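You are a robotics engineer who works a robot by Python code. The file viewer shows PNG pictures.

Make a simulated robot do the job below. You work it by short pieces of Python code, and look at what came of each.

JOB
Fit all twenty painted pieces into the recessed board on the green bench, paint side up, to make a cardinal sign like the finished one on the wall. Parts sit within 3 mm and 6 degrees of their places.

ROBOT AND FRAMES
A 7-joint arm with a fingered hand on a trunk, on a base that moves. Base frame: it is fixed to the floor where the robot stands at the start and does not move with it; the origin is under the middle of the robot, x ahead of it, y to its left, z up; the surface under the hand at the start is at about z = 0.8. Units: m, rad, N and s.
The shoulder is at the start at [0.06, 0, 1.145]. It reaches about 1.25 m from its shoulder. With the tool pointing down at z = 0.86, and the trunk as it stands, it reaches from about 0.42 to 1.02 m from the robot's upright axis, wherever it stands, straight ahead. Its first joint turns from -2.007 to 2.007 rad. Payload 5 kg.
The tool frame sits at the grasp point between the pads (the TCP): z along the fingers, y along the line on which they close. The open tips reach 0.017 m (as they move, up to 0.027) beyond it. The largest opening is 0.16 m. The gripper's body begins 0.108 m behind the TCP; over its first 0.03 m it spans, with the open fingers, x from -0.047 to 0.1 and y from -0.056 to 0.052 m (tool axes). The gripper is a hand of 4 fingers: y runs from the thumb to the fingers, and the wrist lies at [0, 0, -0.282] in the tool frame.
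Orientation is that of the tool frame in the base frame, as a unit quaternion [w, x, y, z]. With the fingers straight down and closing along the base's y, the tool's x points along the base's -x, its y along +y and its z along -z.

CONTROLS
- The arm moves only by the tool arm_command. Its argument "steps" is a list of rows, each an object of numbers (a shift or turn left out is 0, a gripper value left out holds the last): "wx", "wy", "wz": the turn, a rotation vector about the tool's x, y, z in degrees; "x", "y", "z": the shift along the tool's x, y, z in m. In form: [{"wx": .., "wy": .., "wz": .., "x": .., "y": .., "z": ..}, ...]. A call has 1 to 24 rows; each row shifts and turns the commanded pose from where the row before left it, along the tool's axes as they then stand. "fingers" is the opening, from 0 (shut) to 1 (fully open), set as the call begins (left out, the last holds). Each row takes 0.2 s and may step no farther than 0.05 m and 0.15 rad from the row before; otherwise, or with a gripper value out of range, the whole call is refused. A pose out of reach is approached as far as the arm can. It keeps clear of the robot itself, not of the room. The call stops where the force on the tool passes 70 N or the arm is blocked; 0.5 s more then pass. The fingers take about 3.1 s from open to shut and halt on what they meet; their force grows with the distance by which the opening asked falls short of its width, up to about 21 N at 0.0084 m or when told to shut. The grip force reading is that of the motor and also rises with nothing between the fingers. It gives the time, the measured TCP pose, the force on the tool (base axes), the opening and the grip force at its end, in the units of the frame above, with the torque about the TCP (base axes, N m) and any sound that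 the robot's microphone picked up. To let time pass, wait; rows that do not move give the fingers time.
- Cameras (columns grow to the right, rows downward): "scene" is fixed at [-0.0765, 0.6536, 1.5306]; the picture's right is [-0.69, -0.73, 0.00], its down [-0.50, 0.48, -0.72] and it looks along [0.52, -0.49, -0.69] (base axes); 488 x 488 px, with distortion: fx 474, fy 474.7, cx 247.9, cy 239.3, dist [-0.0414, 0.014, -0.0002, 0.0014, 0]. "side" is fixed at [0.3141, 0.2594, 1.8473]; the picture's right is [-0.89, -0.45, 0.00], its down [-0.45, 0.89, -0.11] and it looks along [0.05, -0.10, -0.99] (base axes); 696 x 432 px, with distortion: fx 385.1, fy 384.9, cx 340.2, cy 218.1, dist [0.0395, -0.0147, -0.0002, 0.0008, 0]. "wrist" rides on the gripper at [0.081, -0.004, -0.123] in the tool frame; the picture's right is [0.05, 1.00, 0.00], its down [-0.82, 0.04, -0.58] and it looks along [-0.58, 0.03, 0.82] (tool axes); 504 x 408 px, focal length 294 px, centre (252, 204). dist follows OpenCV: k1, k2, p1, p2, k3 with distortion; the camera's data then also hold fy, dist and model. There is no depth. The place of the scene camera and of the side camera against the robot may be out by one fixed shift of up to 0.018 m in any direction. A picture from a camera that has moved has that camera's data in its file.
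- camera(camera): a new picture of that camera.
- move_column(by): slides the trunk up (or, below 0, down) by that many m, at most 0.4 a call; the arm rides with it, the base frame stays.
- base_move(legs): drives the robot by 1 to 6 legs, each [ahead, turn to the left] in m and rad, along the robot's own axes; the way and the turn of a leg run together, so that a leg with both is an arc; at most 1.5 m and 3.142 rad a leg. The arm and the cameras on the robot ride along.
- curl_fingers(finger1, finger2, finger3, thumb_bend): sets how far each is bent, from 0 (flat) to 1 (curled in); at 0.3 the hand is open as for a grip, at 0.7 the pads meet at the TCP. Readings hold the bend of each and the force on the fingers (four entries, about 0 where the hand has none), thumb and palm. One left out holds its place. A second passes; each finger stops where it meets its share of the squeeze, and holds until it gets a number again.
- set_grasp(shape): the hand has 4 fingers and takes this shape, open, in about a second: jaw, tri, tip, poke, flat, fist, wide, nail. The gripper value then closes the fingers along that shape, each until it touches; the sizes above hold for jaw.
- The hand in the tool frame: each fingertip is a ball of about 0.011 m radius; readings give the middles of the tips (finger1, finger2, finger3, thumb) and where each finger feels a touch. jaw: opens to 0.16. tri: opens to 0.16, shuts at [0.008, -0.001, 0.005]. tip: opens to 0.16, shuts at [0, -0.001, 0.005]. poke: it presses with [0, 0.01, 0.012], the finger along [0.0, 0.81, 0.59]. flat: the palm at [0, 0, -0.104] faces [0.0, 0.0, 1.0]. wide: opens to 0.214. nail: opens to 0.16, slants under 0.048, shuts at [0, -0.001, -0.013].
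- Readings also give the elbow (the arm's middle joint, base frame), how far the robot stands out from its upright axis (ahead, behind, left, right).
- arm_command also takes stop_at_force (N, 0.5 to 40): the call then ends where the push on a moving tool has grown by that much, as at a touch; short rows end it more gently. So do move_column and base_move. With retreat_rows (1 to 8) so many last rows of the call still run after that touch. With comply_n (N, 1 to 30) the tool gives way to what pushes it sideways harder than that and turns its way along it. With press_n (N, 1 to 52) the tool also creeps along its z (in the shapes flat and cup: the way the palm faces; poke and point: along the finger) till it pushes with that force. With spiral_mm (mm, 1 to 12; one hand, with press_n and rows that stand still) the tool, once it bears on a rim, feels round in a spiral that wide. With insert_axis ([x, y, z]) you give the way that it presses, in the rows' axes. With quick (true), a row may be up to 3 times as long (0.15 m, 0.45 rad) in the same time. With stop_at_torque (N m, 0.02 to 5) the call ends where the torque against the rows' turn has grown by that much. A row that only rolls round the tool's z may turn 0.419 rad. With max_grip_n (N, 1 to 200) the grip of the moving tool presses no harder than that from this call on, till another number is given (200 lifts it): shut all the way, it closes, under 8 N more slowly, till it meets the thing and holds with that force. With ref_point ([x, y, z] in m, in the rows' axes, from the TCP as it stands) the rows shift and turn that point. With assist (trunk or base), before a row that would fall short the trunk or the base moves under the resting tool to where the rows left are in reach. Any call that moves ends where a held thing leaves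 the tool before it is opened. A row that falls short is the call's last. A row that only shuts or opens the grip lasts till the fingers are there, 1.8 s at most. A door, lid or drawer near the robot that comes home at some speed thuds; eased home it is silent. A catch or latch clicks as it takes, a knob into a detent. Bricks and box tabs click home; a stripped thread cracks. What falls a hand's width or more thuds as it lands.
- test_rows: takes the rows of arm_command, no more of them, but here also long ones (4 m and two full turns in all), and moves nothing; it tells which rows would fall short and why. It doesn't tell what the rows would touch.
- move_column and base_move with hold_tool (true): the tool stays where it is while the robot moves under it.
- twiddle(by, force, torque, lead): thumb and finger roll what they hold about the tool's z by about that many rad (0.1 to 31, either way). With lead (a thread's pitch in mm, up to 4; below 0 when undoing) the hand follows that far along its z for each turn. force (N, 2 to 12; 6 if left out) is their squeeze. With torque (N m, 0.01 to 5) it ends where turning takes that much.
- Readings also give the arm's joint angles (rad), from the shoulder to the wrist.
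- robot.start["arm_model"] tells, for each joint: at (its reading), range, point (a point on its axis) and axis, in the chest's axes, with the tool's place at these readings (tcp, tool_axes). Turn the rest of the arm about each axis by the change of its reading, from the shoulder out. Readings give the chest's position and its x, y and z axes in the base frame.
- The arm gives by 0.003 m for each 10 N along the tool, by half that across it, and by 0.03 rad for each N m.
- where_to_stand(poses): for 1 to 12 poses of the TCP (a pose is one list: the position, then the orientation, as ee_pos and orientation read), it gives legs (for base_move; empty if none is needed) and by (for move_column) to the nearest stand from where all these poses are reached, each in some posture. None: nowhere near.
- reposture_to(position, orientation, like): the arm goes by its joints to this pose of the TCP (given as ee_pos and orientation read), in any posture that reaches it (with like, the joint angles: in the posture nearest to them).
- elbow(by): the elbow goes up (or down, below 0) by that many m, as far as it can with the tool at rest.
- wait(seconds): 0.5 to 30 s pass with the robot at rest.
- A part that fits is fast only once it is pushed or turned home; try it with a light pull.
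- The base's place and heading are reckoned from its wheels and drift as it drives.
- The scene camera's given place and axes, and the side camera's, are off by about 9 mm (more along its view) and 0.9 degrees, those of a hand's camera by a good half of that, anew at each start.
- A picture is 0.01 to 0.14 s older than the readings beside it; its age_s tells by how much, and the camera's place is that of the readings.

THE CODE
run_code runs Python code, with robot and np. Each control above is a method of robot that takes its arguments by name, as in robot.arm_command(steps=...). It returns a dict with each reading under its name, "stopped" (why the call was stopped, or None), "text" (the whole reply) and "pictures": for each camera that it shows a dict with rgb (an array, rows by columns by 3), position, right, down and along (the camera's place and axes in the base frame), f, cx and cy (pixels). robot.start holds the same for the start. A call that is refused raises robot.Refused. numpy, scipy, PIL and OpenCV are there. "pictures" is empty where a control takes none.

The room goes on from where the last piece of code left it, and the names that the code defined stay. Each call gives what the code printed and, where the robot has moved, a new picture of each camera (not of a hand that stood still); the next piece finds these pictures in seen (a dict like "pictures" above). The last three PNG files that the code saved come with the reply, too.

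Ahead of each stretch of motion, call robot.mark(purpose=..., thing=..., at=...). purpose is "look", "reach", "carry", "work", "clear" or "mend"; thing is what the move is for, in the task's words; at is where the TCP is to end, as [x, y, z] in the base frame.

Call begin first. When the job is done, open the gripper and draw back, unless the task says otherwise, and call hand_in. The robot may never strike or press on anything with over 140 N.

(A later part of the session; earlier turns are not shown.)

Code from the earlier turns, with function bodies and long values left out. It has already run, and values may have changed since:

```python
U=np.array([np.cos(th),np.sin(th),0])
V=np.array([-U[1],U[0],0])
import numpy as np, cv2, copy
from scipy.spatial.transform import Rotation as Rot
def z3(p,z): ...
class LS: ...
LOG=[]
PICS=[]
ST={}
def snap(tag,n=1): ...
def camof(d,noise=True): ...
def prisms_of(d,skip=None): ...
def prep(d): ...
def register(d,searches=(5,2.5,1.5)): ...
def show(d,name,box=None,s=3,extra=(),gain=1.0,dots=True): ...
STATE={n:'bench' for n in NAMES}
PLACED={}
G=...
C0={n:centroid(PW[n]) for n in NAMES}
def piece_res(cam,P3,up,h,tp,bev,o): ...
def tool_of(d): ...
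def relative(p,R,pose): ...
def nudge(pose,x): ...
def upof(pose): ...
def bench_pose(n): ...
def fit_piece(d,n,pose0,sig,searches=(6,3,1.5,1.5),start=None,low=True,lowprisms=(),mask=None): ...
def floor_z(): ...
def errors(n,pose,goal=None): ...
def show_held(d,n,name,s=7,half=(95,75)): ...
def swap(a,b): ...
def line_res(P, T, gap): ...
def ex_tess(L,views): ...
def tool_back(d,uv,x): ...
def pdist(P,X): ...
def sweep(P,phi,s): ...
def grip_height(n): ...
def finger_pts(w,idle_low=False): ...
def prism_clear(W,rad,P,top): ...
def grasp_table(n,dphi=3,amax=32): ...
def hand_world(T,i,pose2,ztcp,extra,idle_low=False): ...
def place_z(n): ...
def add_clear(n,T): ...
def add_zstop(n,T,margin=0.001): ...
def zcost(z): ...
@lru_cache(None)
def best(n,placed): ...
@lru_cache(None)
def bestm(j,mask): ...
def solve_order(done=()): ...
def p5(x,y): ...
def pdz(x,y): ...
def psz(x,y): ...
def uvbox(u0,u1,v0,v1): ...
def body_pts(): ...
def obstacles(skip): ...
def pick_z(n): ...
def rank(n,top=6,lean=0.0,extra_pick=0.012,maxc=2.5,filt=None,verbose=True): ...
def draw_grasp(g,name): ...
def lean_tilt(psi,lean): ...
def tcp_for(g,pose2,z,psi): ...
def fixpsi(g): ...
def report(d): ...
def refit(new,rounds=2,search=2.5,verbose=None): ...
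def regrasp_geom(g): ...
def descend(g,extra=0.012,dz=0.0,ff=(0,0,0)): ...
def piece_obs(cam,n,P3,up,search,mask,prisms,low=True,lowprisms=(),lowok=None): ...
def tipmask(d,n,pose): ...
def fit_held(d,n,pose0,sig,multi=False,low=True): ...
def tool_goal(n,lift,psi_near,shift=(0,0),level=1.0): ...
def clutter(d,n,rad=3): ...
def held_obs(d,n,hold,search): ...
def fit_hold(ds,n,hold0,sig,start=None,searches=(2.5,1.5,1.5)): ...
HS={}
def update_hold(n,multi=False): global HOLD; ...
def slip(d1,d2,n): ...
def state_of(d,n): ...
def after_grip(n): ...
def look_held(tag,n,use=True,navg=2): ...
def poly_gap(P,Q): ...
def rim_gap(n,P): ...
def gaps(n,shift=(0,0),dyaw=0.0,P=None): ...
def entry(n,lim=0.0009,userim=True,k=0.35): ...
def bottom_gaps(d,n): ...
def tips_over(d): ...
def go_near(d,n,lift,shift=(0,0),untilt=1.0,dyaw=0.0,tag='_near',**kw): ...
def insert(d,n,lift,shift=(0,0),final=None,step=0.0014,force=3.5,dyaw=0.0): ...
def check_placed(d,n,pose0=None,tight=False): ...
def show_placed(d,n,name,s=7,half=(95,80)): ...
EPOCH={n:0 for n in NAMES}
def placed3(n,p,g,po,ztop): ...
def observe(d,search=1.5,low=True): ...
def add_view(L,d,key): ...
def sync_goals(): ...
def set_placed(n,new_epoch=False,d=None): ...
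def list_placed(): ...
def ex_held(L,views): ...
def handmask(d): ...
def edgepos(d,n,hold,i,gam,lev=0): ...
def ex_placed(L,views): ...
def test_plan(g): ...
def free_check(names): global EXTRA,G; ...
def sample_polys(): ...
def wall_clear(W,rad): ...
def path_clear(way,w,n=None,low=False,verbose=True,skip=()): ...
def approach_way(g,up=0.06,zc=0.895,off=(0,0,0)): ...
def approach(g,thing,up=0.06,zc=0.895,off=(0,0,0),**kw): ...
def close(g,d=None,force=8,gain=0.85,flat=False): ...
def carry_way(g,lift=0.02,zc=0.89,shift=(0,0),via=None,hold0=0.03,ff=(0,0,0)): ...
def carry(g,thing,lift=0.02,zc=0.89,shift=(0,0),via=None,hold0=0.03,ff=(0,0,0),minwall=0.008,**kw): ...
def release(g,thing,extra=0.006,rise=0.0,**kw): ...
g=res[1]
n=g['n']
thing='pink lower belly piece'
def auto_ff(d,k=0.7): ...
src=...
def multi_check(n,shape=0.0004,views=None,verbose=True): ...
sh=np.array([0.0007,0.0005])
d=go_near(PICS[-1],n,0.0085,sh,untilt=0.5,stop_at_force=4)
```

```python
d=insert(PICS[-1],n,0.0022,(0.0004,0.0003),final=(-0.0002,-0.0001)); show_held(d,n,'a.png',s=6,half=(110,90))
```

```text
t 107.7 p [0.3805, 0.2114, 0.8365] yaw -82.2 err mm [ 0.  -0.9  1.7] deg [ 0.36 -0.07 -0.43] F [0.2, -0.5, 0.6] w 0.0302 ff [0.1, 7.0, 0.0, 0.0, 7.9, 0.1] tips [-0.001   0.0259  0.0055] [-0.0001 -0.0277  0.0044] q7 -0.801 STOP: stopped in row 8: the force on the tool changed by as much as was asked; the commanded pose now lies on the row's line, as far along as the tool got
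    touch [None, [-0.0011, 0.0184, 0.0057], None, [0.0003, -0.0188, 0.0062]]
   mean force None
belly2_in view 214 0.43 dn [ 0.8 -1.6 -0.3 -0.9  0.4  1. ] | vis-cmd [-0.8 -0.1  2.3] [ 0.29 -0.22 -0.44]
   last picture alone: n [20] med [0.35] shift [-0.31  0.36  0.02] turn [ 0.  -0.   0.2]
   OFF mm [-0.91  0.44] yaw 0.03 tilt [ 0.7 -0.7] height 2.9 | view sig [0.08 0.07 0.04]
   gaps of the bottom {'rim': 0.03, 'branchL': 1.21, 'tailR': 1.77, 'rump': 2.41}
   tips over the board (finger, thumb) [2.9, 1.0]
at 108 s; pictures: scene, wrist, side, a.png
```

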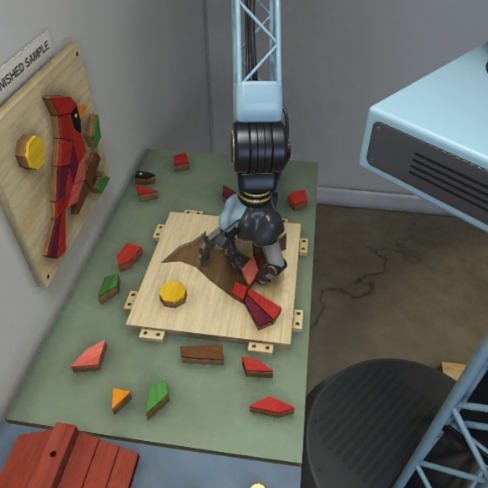

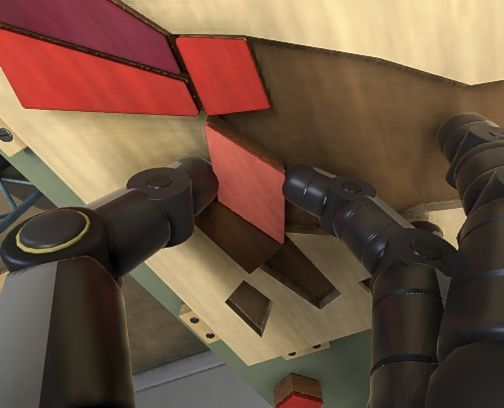

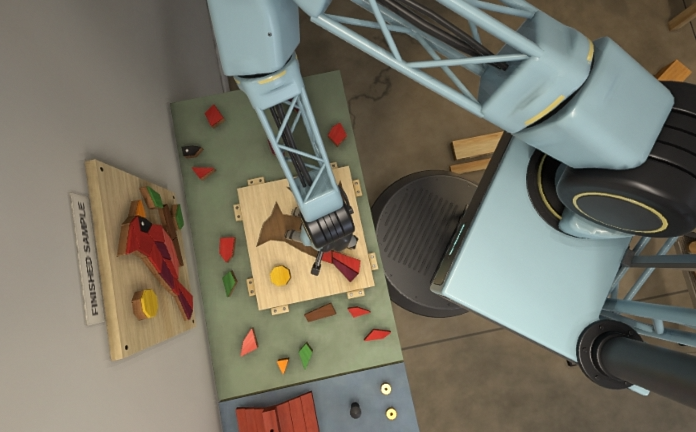

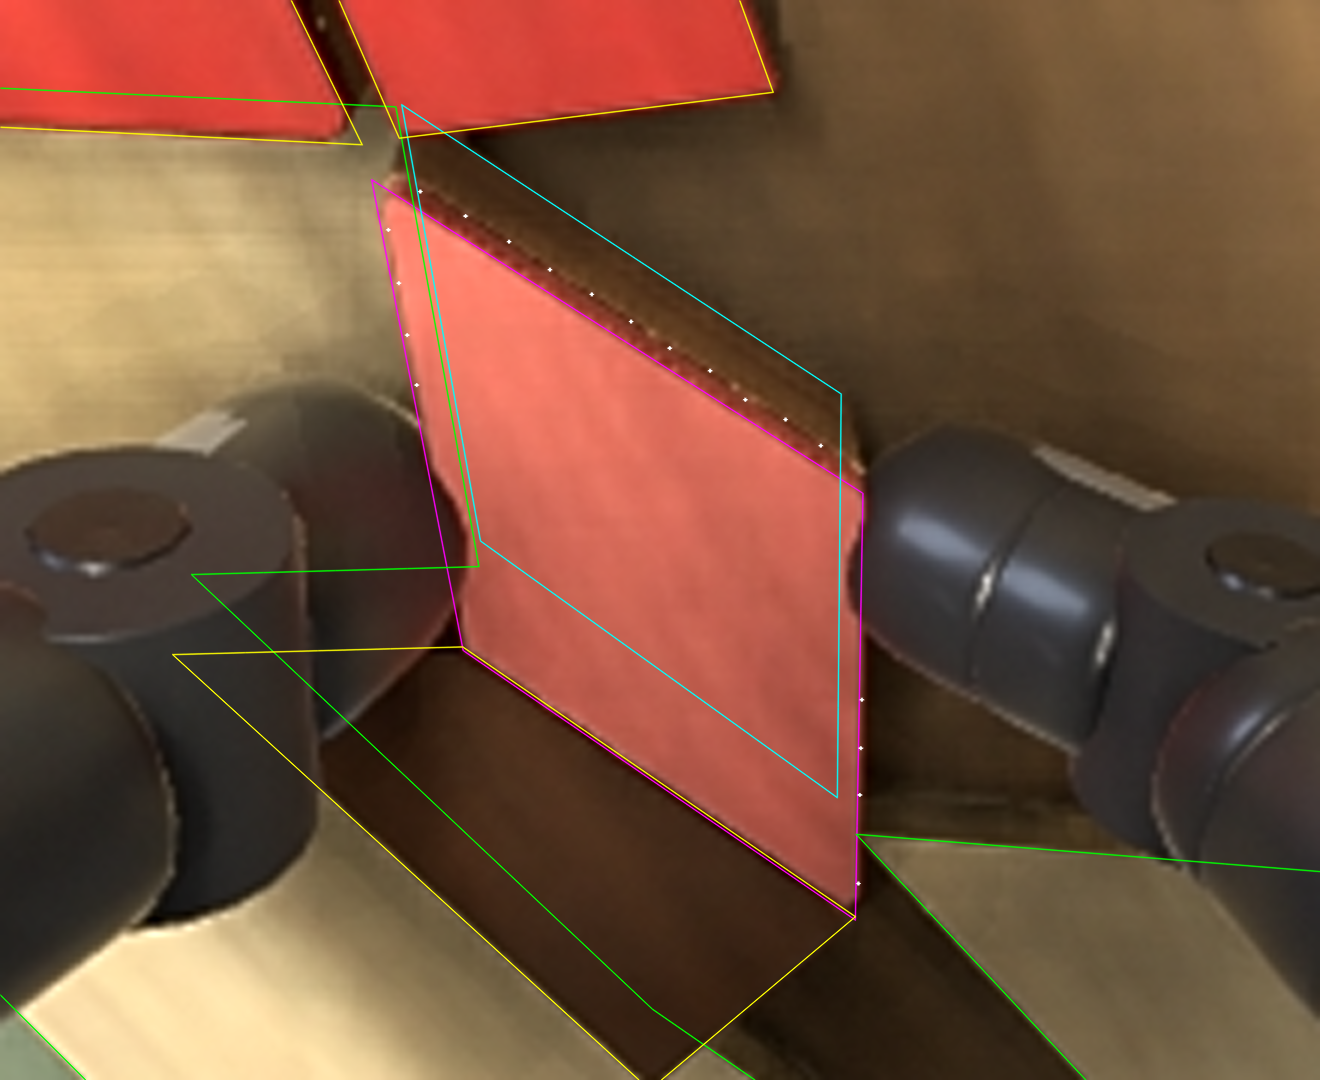

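```python
d=release(g,thing,extra=0.005); show_placed(d,n,'a.png',s=6,half=(110,90)); L=refit([d],rounds=1); list_placed()
res=rank('belly1',lean=0); 
```

```text
open to 0.0402
t 109.0 p [0.3805, 0.2114, 0.8365] yaw -82.2 err mm [ 0.  -0.9  0. ] deg [ 0.3  -0.32 -0.44] F [-0.3, -0.5, 1.1] w 0.0415 ff [0.0, 0.1, 0.0, 0.1, 0.6, 0.1] tips [0.0009 0.0298 0.0055] [ 0.0004 -0.0342  0.0037] q7 -0.801  
    touch [None, None, None, [-0.0076, -0.0375, 0.0176]]
   bend [0.27, 0.6, 0.24, 0.59]
belly2_free view 213 0.46 dn [ 0.7 -1.5 -0.4 -1.   0.6  1. ] | vis-cmd [-0.8 -0.1  0.5] [ 0.3  -0.25 -0.43]
   free fit: n 32 med 0.48 off [-0.2   0.33] yaw -1.26 tilt [-1.5 -0.7] height -1.1 sig [0.1 0.1 0.3] [0.6 0.8 0.1]
   flat fit: n 34 med 0.70 off [-0.46  1.32] yaw -1.60 sig [0.04 0.05]
   gaps {'rim': 0.66, 'branchL': 1.25, 'tailR': 3.01, 'rump': 0.49}
he [ 0.0006  0.0037  0.0034  0.0029  0.0035 -0.0006] [0.0001 0.0002 0.0002 0.0005 0.0006 0.0006]
zt [0.8009] zb [0.8174] dep [0.0061] tp [0.0046] bias [0.135]
belly2_free [ 0.6 -1.4 -0.3 -0.9  0.7  0.8] 258 0.38
gaps [0.0007] [0.0001] worst shape [(0.9, 'wingD'), (0.9, 'wingM'), (1.0, 'bird'), (1.4, 'crest')]
   belly2 [-0.44  1.2 ] -1.57 {'rim': 0.6, 'branchL': 1.3, 'tailR': 3.0, 'rump': 0.6}
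   branchL [-0.61  0.29] -0.04 {'rim': 0.4, 'belly2': 1.3}
   rump [1.42 0.2 ] -2.07 {'rim': -0.0, 'tailM': 2.8, 'tailR': 2.9, 'belly2': 0.6}
   tailR [-0.25 -0.57] -0.02 {'rim': 0.3, 'tailM': 2.5, 'rump': 2.9, 'belly2': 3.0}
   tailM [0.03 0.52] 0.09 {'rim': 0.3, 'tailR': 2.5, 'rump': 2.8}
   sun [-0.09  0.12] -0.09 {'rim': 0.6}
2.35 psi -240 -> -189 a 14 com 0 w 32.4 vd 12 9 zs 0.0 {'pick_wall': 12, 'pick': 38, 'pick_hi': 2, 'pick_lo': 4, 'place_wall': 241, 'place_hi': 21, 'place_lo': 18}
2.35 psi -240 -> -189 a 14 com 1 w 32.0 vd 13 8 zs 0.0 {'pick_wall': 12, 'pick': 39, 'pick_hi': 2, 'pick_lo': 5, 'place_wall': 240, 'place_hi': 21, 'place_lo': 18}
2.40 psi -240 -> -189 a 14 com 1 w 32.9 vd 11 10 zs 0.0 {'pick_wall': 12, 'pick': 37, 'pick_hi': 2, 'pick_lo': 3, 'place_wall': 242, 'place_hi': 21, 'place_lo': 17}
2.41 psi -240 -> -189 a 14 com 2 w 31.5 vd 14 7 zs 0.0 {'pick_wall': 12, 'pick': 40, 'pick_hi': 2, 'pick_lo': 6, 'place_wall': 240, 'place_hi': 21, 'place_lo': 19}
2.53 psi -240 -> -189 a 14 com 3 w 31.0 vd 15 6 zs 0.0 {'pick_wall': 13, 'pick': 41, 'pick_hi': 2, 'pick_lo': 7, 'place_wall': 239, 'place_hi': 21, 'place_lo': 19}
2.62 psi -240 -> -189 a 14 com 2 w 33.4 vd 10 11 zs 0.0 {'pick_wall': 11, 'pick': 36, 'pick_hi': 2, 'pick_lo': 2, 'place_wall': 242, 'place_hi': 21, 'place_lo': 17}
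at 109 s; pictures: scene, wrist, side, a.png
```

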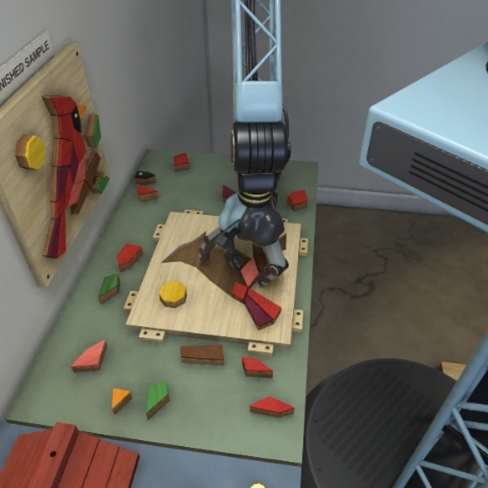

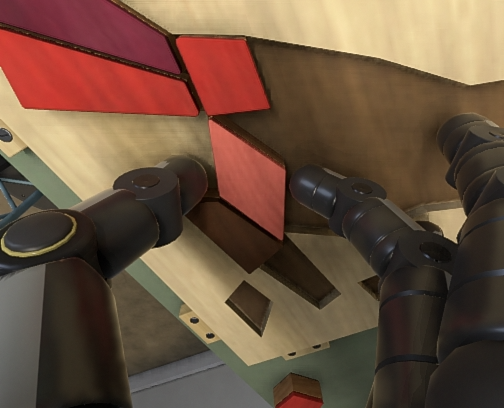

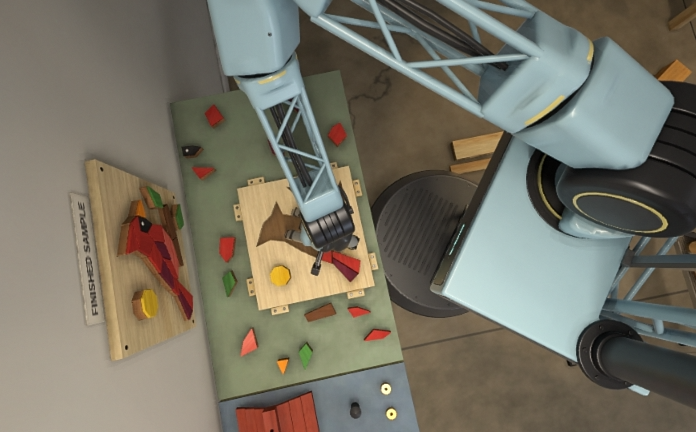

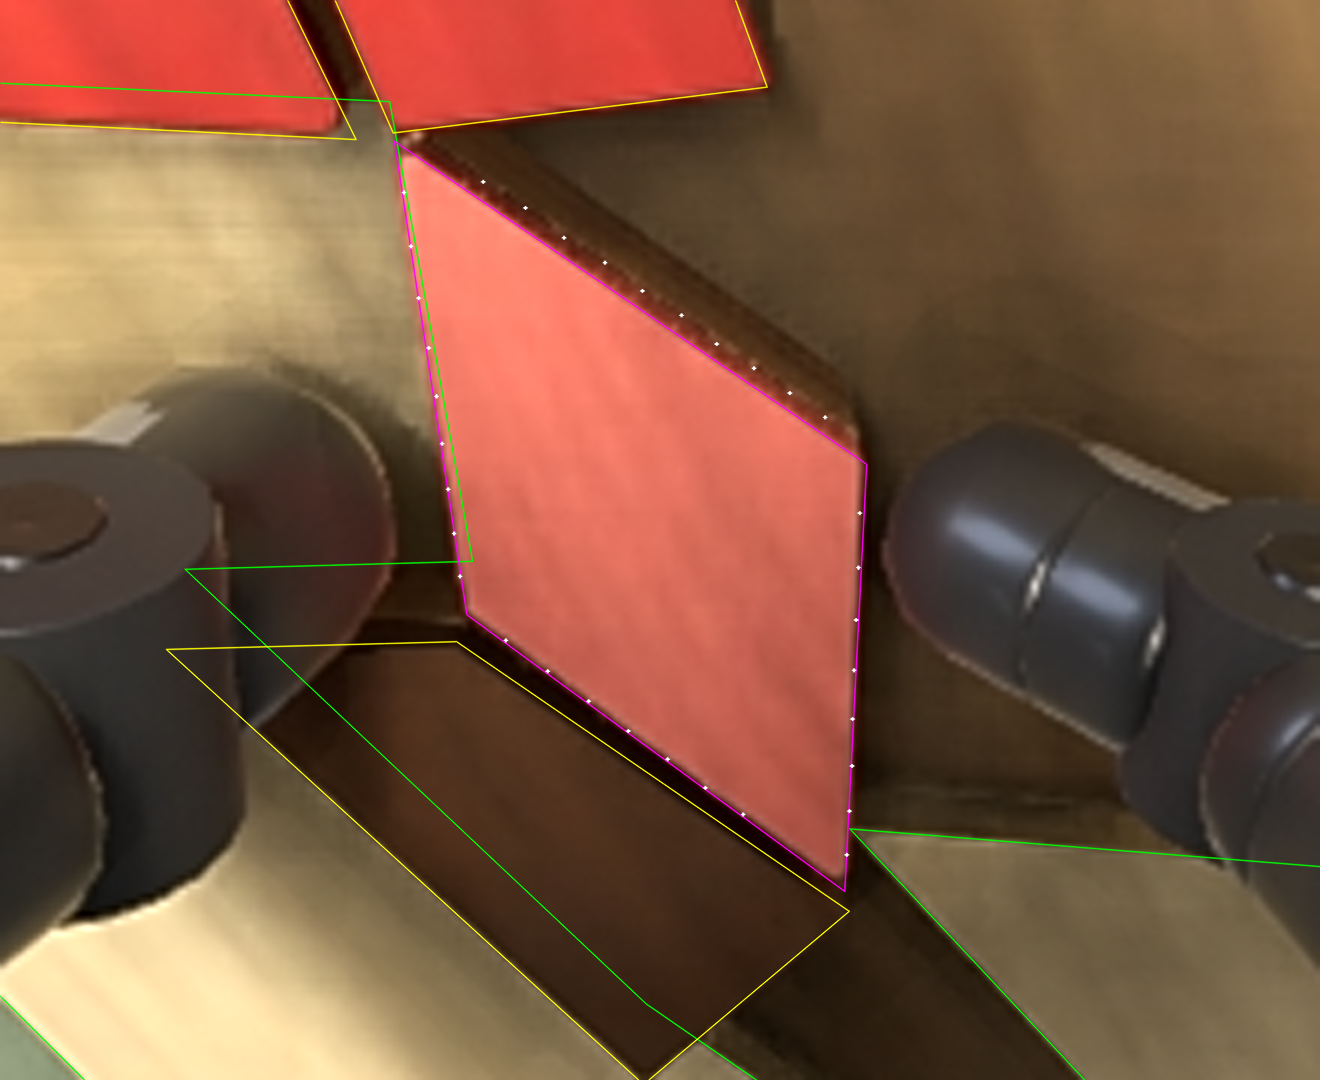

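```python
for ln in (6,-6): print('lean',ln); rank('belly1',lean=ln,top=3)
g=res[0]; n=g['n']; draw_grasp(g,'a.png'); test_plan(g); path_clear(approach_way(g)[1],0.042,n);
```

```text
lean 6
5.70 psi -240 -> -189 a 14 com 2 w 31.5 vd 14 7 zs 0.0 {'pick_wall': 11, 'pick': 39, 'pick_hi': 0, 'pick_lo': 6, 'place_wall': 248, 'place_hi': 18, 'place_lo': 17}
5.75 psi -240 -> -189 a 14 com 1 w 32.0 vd 13 8 zs 0.0 {'pick_wall': 11, 'pick': 38, 'pick_hi': 0, 'pick_lo': 5, 'place_wall': 249, 'place_hi': 18, 'place_lo': 16}
5.77 psi -240 -> -189 a 14 com 3 w 31.0 vd 15 6 zs 0.0 {'pick_wall': 12, 'pick': 40, 'pick_hi': 0, 'pick_lo': 7, 'place_wall': 248, 'place_hi': 18, 'place_lo': 18}
lean -6
2.01 psi -240 -> -189 a 14 com 0 w 32.4 vd 12 9 zs 0.0 {'pick_wall': 13, 'pick': 40, 'pick_hi': 5, 'pick_lo': 4, 'place_wall': 231, 'place_hi': 18, 'place_lo': 20}
2.01 psi -240 -> -189 a 14 com 1 w 32.0 vd 13 8 zs 0.0 {'pick_wall': 13, 'pick': 41, 'pick_hi': 5, 'pick_lo': 5, 'place_wall': 230, 'place_hi': 18, 'place_lo': 20}
2.06 psi -240 -> -189 a 14 com 1 w 32.9 vd 11 10 zs 0.0 {'pick_wall': 13, 'pick': 39, 'pick_hi': 5, 'pick_lo': 3, 'place_wall': 232, 'place_hi': 18, 'place_lo': 19}
every row is in reach
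   path of 22 rows, opening 42: fingers-wall 13 (row 22), body-wall 19 (row 22), things 23.8 (belly2, row 2)
at 109 s; pictures: scene, wrist, side, a.png
```

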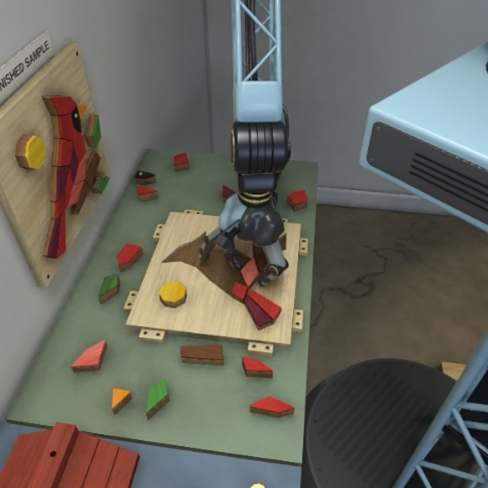

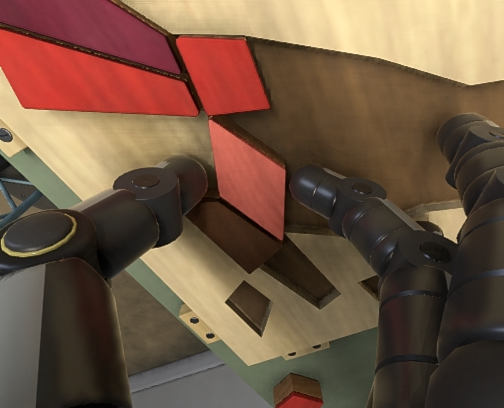

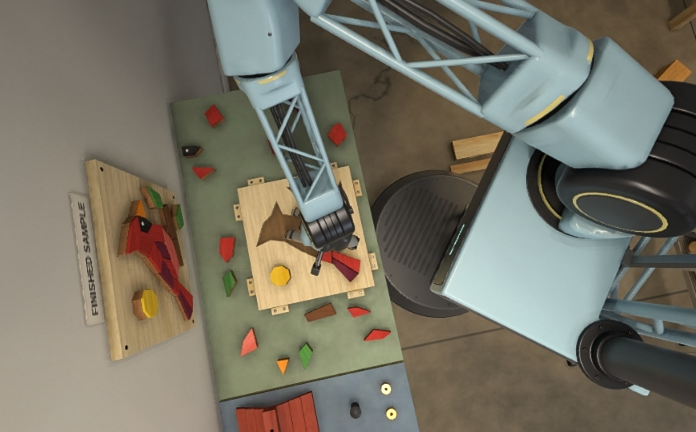

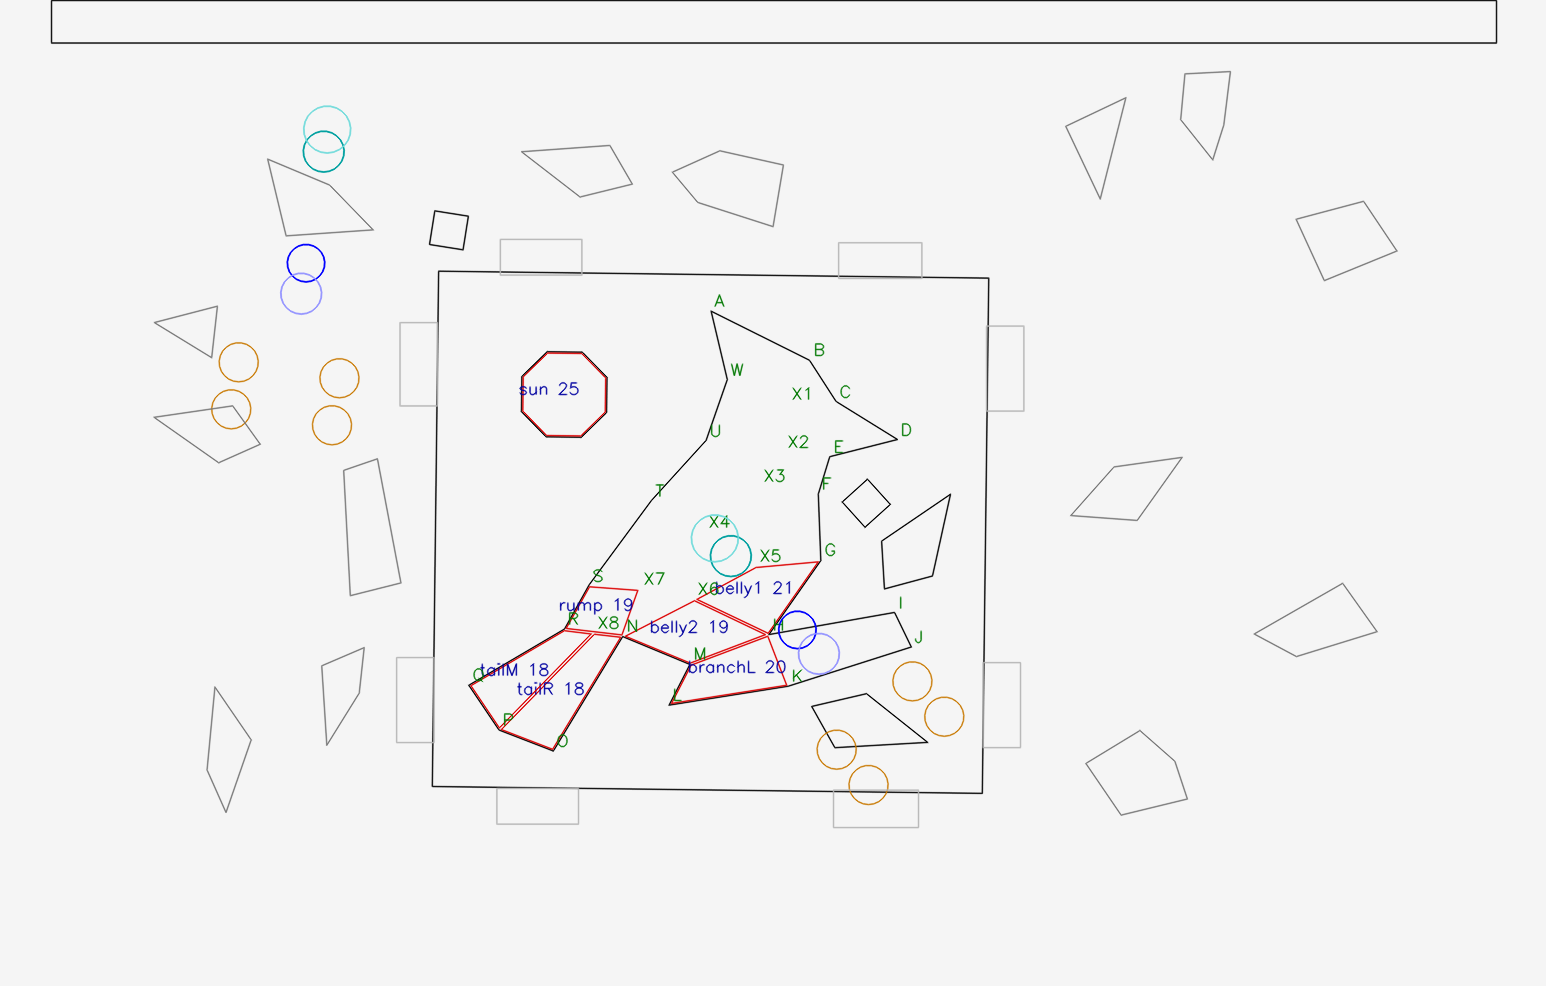

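```python
res=rank('belly1',lean=-9,top=3); g=res[0]; n=g['n']; thing='pink upper belly piece'; test_plan(g)
o=path_clear(approach_way(g,off=-0.006*V)[1],0.042,n)
assert min(min(a[1],a[2]) for a in o)>0.011
d=approach(g,thing,off=-0.006*V); L=refit([d],rounds=2,search=3); show(d,'a.png'); list_placed()
```

```text
2.01 psi -240 -> -189 a 14 com 0 w 32.4 vd 12 9 zs 0.0 {'pick_wall': 13, 'pick': 40, 'pick_hi': 7, 'pick_lo': 5, 'place_wall': 223, 'place_hi': 16, 'place_lo': 21}
2.01 psi -240 -> -189 a 14 com 1 w 32.0 vd 13 8 zs 0.0 {'pick_wall': 14, 'pick': 41, 'pick_hi': 7, 'pick_lo': 6, 'place_wall': 223, 'place_hi': 16, 'place_lo': 21}
2.06 psi -240 -> -189 a 14 com 1 w 32.9 vd 11 10 zs 0.0 {'pick_wall': 13, 'pick': 39, 'pick_hi': 7, 'pick_lo': 4, 'place_wall': 224, 'place_hi': 16, 'place_lo': 20}
every row is in reach
   path of 22 rows, opening 42: fingers-wall 22 (row 22), body-wall 29 (row 22), things 23.6 (belly2, row 2)
t 113.9 p [0.4367, 0.5248, 0.8876] yaw 119.6 err mm [ 1.3 -1.7  2.8] deg [ 0.36 -0.19 -0.36] F [0.2, -0.4, -0.4] w 0.0405 ff [0.0, 0.0, 0.1, 0.1, 0.0, 0.0] tips [0.0009 0.0298 0.0055] [ 0.0003 -0.0328  0.0041] q7 1.381  
belly1_pre view 21 0.25 dn [ 0.4  0.7  0.3 -2.6  0.8  3. ] | vis-cmd [ 1.6 -0.6  2.5] [ 0.25  0.03 -0.51]
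he [ 0.0006  0.0038  0.0034  0.0028  0.0035 -0.0004] [0.0001 0.0002 0.0002 0.0005 0.0006 0.0006]
zt [0.8009] zb [0.8174] dep [0.0061] tp [0.0046] bias [0.1346]
belly1_pre [ 0.1  0.8  0.  -2.   0.9  1.6] 40 0.39
gaps [0.0007] [0.0001] worst shape [(1.0, 'bird'), (1.0, 'tailM'), (1.0, 'wingD'), (1.4, 'crest')]
   belly2 [-0.42  1.25] -1.56 {'rim': 0.7, 'branchL': 1.3, 'tailR': 3.0, 'rump': 0.6}
   branchL [-0.59  0.35] -0.07 {'rim': 0.3, 'belly2': 1.3}
   rump [1.44 0.27] -2.1 {'rim': -0.1, 'tailM': 2.8, 'tailR': 2.9, 'belly2': 0.6}
   tailR [-0.23 -0.5 ] -0.03 {'rim': 0.3, 'tailM': 2.5, 'rump': 2.9, 'belly2': 3.0}
   tailM [0.07 0.61] 0.07 {'rim': 0.2, 'tailR': 2.5, 'rump': 2.8}
   sun [-0.04  0.15] -0.1 {'rim': 0.6}
at 114 s; pictures: scene, wrist, side, a.png
```

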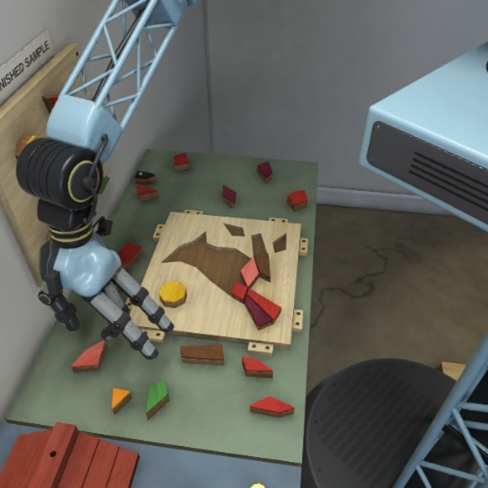

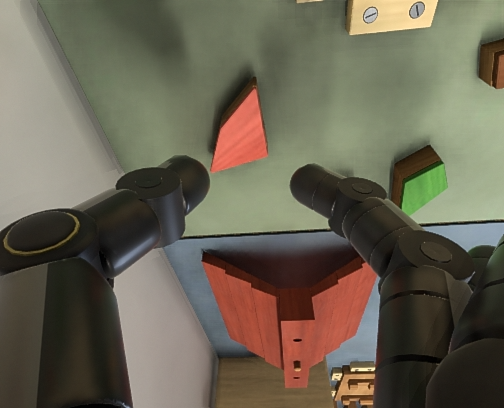

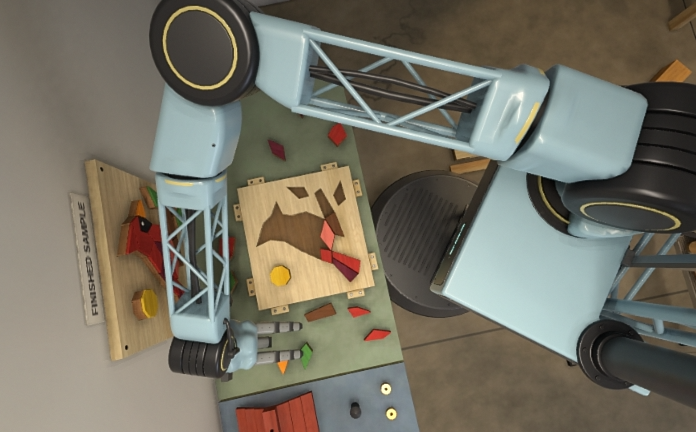

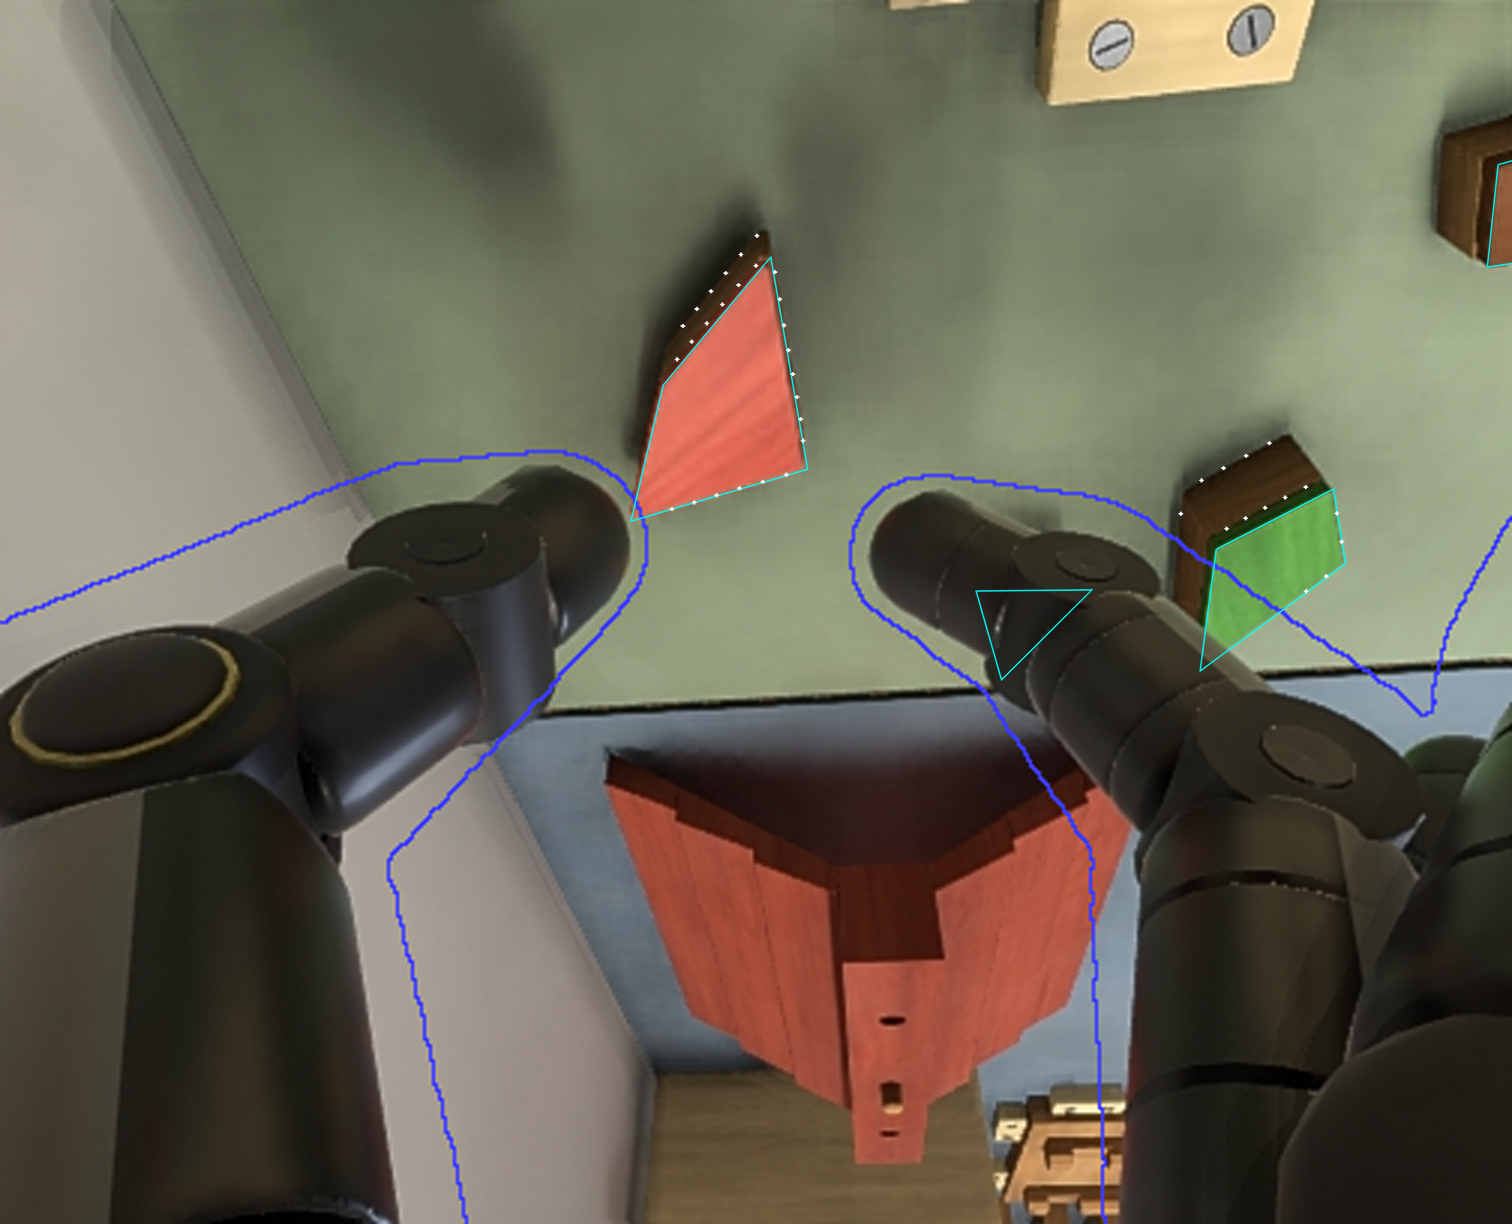

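```python
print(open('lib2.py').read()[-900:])
r=ST['r']; el=np.array(r['elbow']); print('elbow u,v,z',el@U,el@V,el[2],r['joint angles'])
wr=ST['p']-0.282*ST['R'][:,2]; print('wrist',wr@U,wr@V,wr[2])
for tag,rr,_,_ in LOG:
    if tag.endswith(('pre','carry')): e=np.array(rr['elbow']); print(tag,np.round([e@U,e@V,e[2]],3),rr['joint angles'])
```

```text
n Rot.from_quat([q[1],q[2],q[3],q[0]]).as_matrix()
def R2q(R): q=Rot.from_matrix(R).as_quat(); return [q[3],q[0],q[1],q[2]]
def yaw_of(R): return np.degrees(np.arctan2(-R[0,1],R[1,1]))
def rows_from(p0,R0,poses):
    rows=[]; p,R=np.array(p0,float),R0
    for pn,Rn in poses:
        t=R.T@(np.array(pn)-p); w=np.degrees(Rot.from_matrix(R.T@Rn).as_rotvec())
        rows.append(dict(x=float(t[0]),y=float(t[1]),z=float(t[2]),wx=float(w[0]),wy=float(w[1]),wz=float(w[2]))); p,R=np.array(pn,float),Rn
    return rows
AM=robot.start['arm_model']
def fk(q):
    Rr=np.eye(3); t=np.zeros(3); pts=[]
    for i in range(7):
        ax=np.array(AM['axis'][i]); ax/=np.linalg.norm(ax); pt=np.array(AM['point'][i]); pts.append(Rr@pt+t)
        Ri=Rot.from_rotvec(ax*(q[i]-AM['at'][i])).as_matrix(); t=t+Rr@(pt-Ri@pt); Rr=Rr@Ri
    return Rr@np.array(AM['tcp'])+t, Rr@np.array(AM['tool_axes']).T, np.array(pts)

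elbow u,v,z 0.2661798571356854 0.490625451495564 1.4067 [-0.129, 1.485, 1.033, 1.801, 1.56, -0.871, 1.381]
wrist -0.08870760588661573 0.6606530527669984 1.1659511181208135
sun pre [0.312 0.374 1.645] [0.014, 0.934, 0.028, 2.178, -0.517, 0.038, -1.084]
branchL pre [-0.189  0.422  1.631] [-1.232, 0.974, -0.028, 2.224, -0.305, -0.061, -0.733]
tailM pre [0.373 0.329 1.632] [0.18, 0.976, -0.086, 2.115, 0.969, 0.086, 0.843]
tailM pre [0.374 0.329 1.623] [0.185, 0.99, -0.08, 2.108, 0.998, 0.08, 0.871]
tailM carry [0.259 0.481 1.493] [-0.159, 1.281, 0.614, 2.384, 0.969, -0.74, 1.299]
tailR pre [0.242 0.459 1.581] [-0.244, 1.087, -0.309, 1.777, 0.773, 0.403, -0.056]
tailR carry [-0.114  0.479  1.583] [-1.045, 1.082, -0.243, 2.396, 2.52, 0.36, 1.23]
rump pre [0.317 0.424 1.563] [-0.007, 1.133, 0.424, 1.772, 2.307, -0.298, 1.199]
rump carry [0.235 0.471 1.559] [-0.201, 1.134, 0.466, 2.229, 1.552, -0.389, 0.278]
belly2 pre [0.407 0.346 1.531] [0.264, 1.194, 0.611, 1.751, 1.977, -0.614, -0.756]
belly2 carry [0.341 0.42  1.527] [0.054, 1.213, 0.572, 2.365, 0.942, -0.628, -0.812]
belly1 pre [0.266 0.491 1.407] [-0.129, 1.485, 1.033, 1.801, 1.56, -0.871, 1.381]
at 114 s; pictures: none, as the robot has not moved
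```

```python
d=descend(g,extra=0.011,ff=auto_ff(d)); L=refit([d],rounds=1); show(d,'a.png',(100,60,420,300),4,gain=1.3)
```

```text
pinch: w 32.6 angle 13 com 0.4
t 115.6 p [0.4362, 0.5378, 0.8272] yaw 119.6 err mm [ 0.9 -1.6  3.4] deg [ 0.21 -0.23 -0.35] F [-0.7, -0.1, 0.9] w 0.0439 ff [0.0, 0.0, 0.1, 0.1, 0.0, 0.0] tips [-0.0004  0.0313  0.0069] [-0.0007 -0.0348  0.0036] q7 1.374  
belly1_low view 22 0.42 dn [ 0.  -0.5 -0.7 -0.   2.4 -1. ] | vis-cmd [ 1.1 -1.8  1.6] [ 0.12  0.   -0.39]
   off the wanted grasp (tool axes) mm [ 1.1  0.9 -0.2]
he [ 0.0006  0.0038  0.0034  0.0029  0.0036 -0.0005] [0.0001 0.0002 0.0002 0.0005 0.0006 0.0006]
zt [0.8009] zb [0.8174] dep [0.0061] tp [0.0046] bias [0.1346]
belly1_low [ 0.2 -0.2 -0.8  1.4  0.9 -1.6] 30 0.8
gaps [0.0007] [0.0001] worst shape [(0.9, 'wingM'), (1.0, 'bird'), (1.0, 'tailM'), (1.4, 'crest')]
at 116 s; pictures: scene, wrist, side, a.png
```

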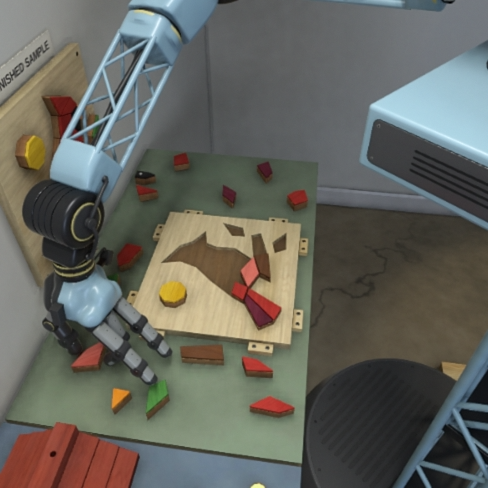

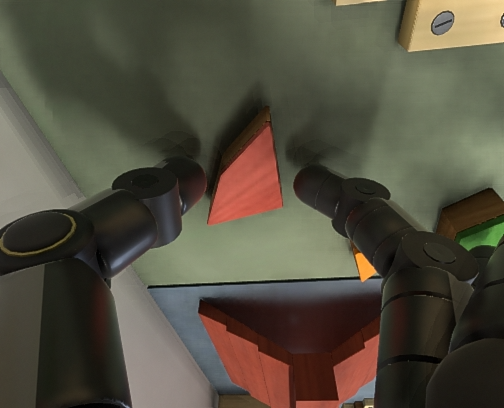

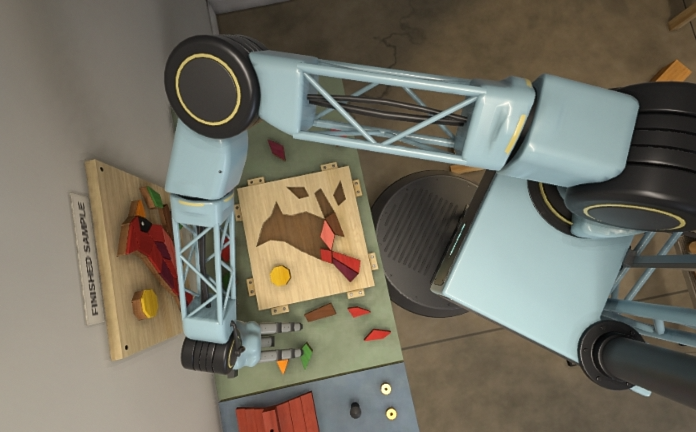

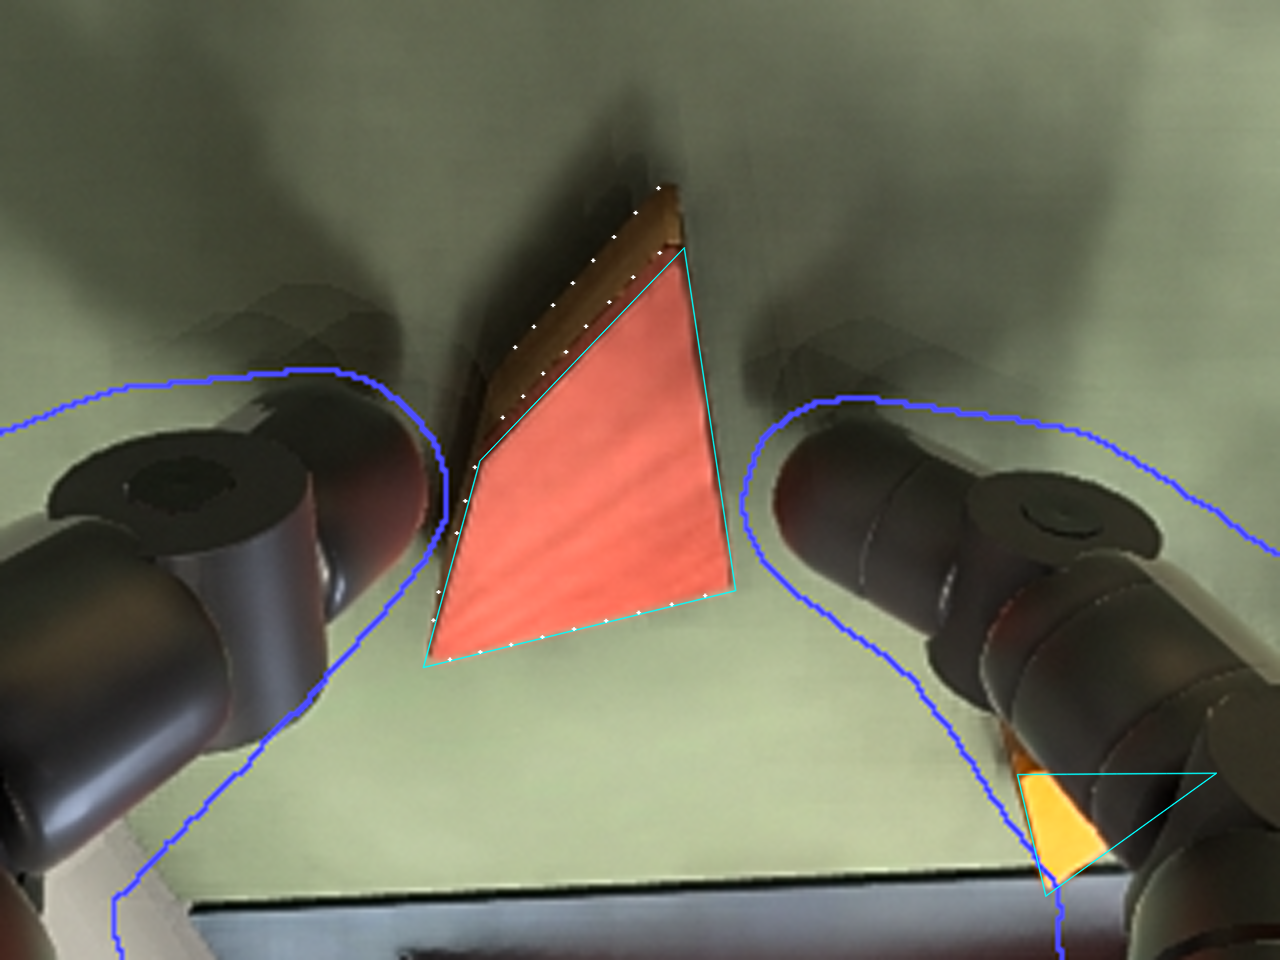

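```python
d=close(g); show_held(d,n,'a.png',s=6,half=(110,90)); sh=entry(n)
```

```text
pinch: w 32.7 angle 14 com 0.4
   correction (tool axes) [-1.2 -0.9  0.4]
t 116.5 p [0.4354, 0.5403, 0.8255] yaw 119.6 err mm [-0.  -0.4  1.9] deg [ 0.21 -0.23 -0.35] F [0.5, -0.7, 0.5] w 0.0294 ff [0.0, 1.5, 0.0, 0.0, 1.4, 0.0] tips [0.0003 0.0252 0.0071] [ 0.     -0.0285  0.0041] q7 1.374  
    touch [None, [-0.0017, 0.0164, 0.007], None, [-0.0028, -0.0164, 0.0054]]
   bend [0.02, 0.63, 0.01, 0.62]
t 117.6 p [0.4353, 0.5403, 0.8254] yaw 119.6 err mm [-0.1 -0.4  1.8] deg [ 0.21 -0.23 -0.35] F [0.2, -0.5, -0.5] w 0.0285 ff [0.1, 7.2, 0.0, 0.0, 7.2, 0.0] tips [-0.0002  0.0239  0.0055] [ 0.     -0.0279  0.004 ] q7 1.374  
    touch [None, [-0.0026, 0.0149, 0.0074], None, [-0.0022, -0.0187, 0.0036]]
Traceback (most recent call last):
  File "code95", line 1, in <module>
    d=close(g); show_held(d,n,'a.png',s=6,half=(110,90)); sh=entry(n)
TypeError: type NoneType doesn't define __round__ method
at 118 s; pictures: scene, wrist, side
```

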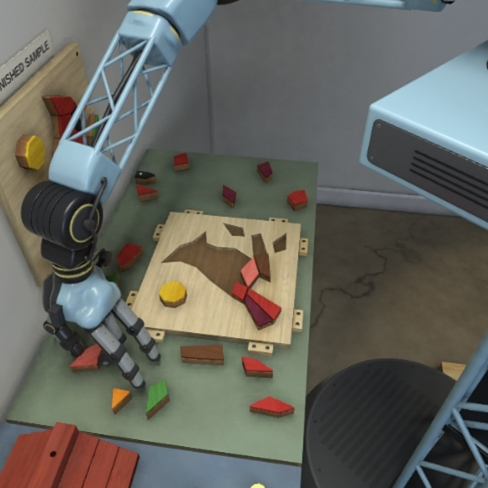

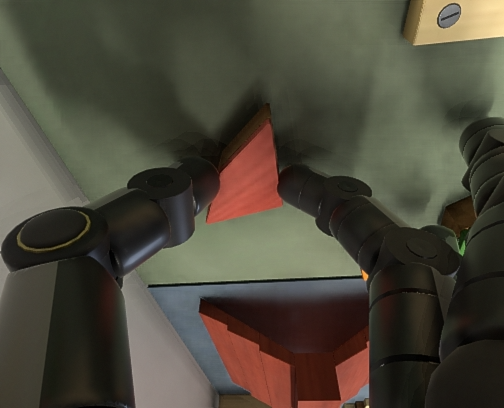

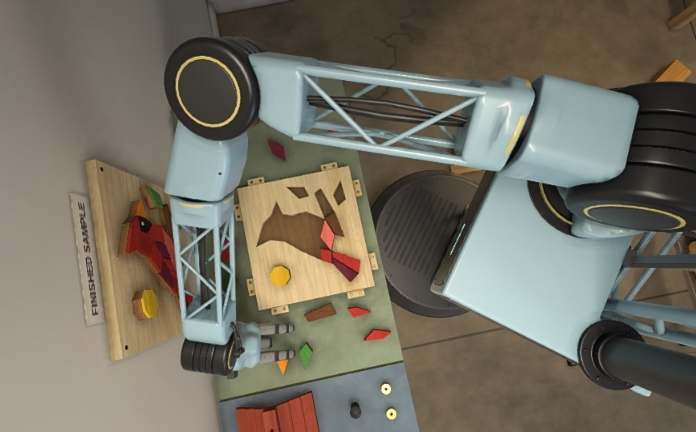

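```python
src='''
def report(d):
    p,R=tool_of(d); print(d['tag'],'view',d['fit'][0],None if d['fit'][1] is None else round(d['fit'][1],2),'dn',np.round(d['dn']*1000,1),'| vis-cmd',np.round((p-d['cp'])*1000,1),np.round(np.degrees(Rot.from_matrix(R@d['cR'].T).as_rotvec()),2))
def after_grip(n,d=None):
    STATE[n]='hand'; d=snap(n+'_grip',3) if d is None else d; prep(d); d['held']=bench_pose(n); register(d,(3,1.5)); report(d)
    p,R=tool_of(d)
    if d['fit'][0]<12:
        lo=[v for v in PICS if v['tag']==n+'_low'][-1]; pl=tool_of(lo)[0]+d['cp']-lo['cp']; print('   few landmarks: reading minus carried-over',np.round((p-pl)*1000,1)); p=(p+2*pl)/3
    HS.update(views=[d],h0=relative(p,R,bench_pose(n))); update_hold(n,True); return d
'''
open('lib24.py','w').write(src); exec(src)
print(PICS[-1]['tag']); d=after_grip(n,PICS[-1]); show_held(d,n,'a.png',s=6,half=(110,90)); sh=entry(n); print(ST['r']['bend'])
```

```text
belly1_grip
belly1_grip view 0 None dn [0. 0. 0. 0. 0. 0.] | vis-cmd [0.7 0.1 3.2] [ 0.21 -0.11 -0.47]
   few landmarks: reading minus carried-over [-0.5  1.9  1.4]
   hold: n [26] med [0.42] shift [-0.6 -1.2  0.3] turn [-0.1 -2.2  1.1] sig [0.5 0.2 0.5] [0.4 0.6 0.3]
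   entry shift [0.5 0.9] {'rim': 1.58, 'branchL': 2.99, 'belly2': 1.87} at goal {'rim': 0.72, 'branchL': 2.18, 'belly2': 1.19}
[0.21, 0.64, 0.19, 0.62]
at 118 s; pictures: a.png
```

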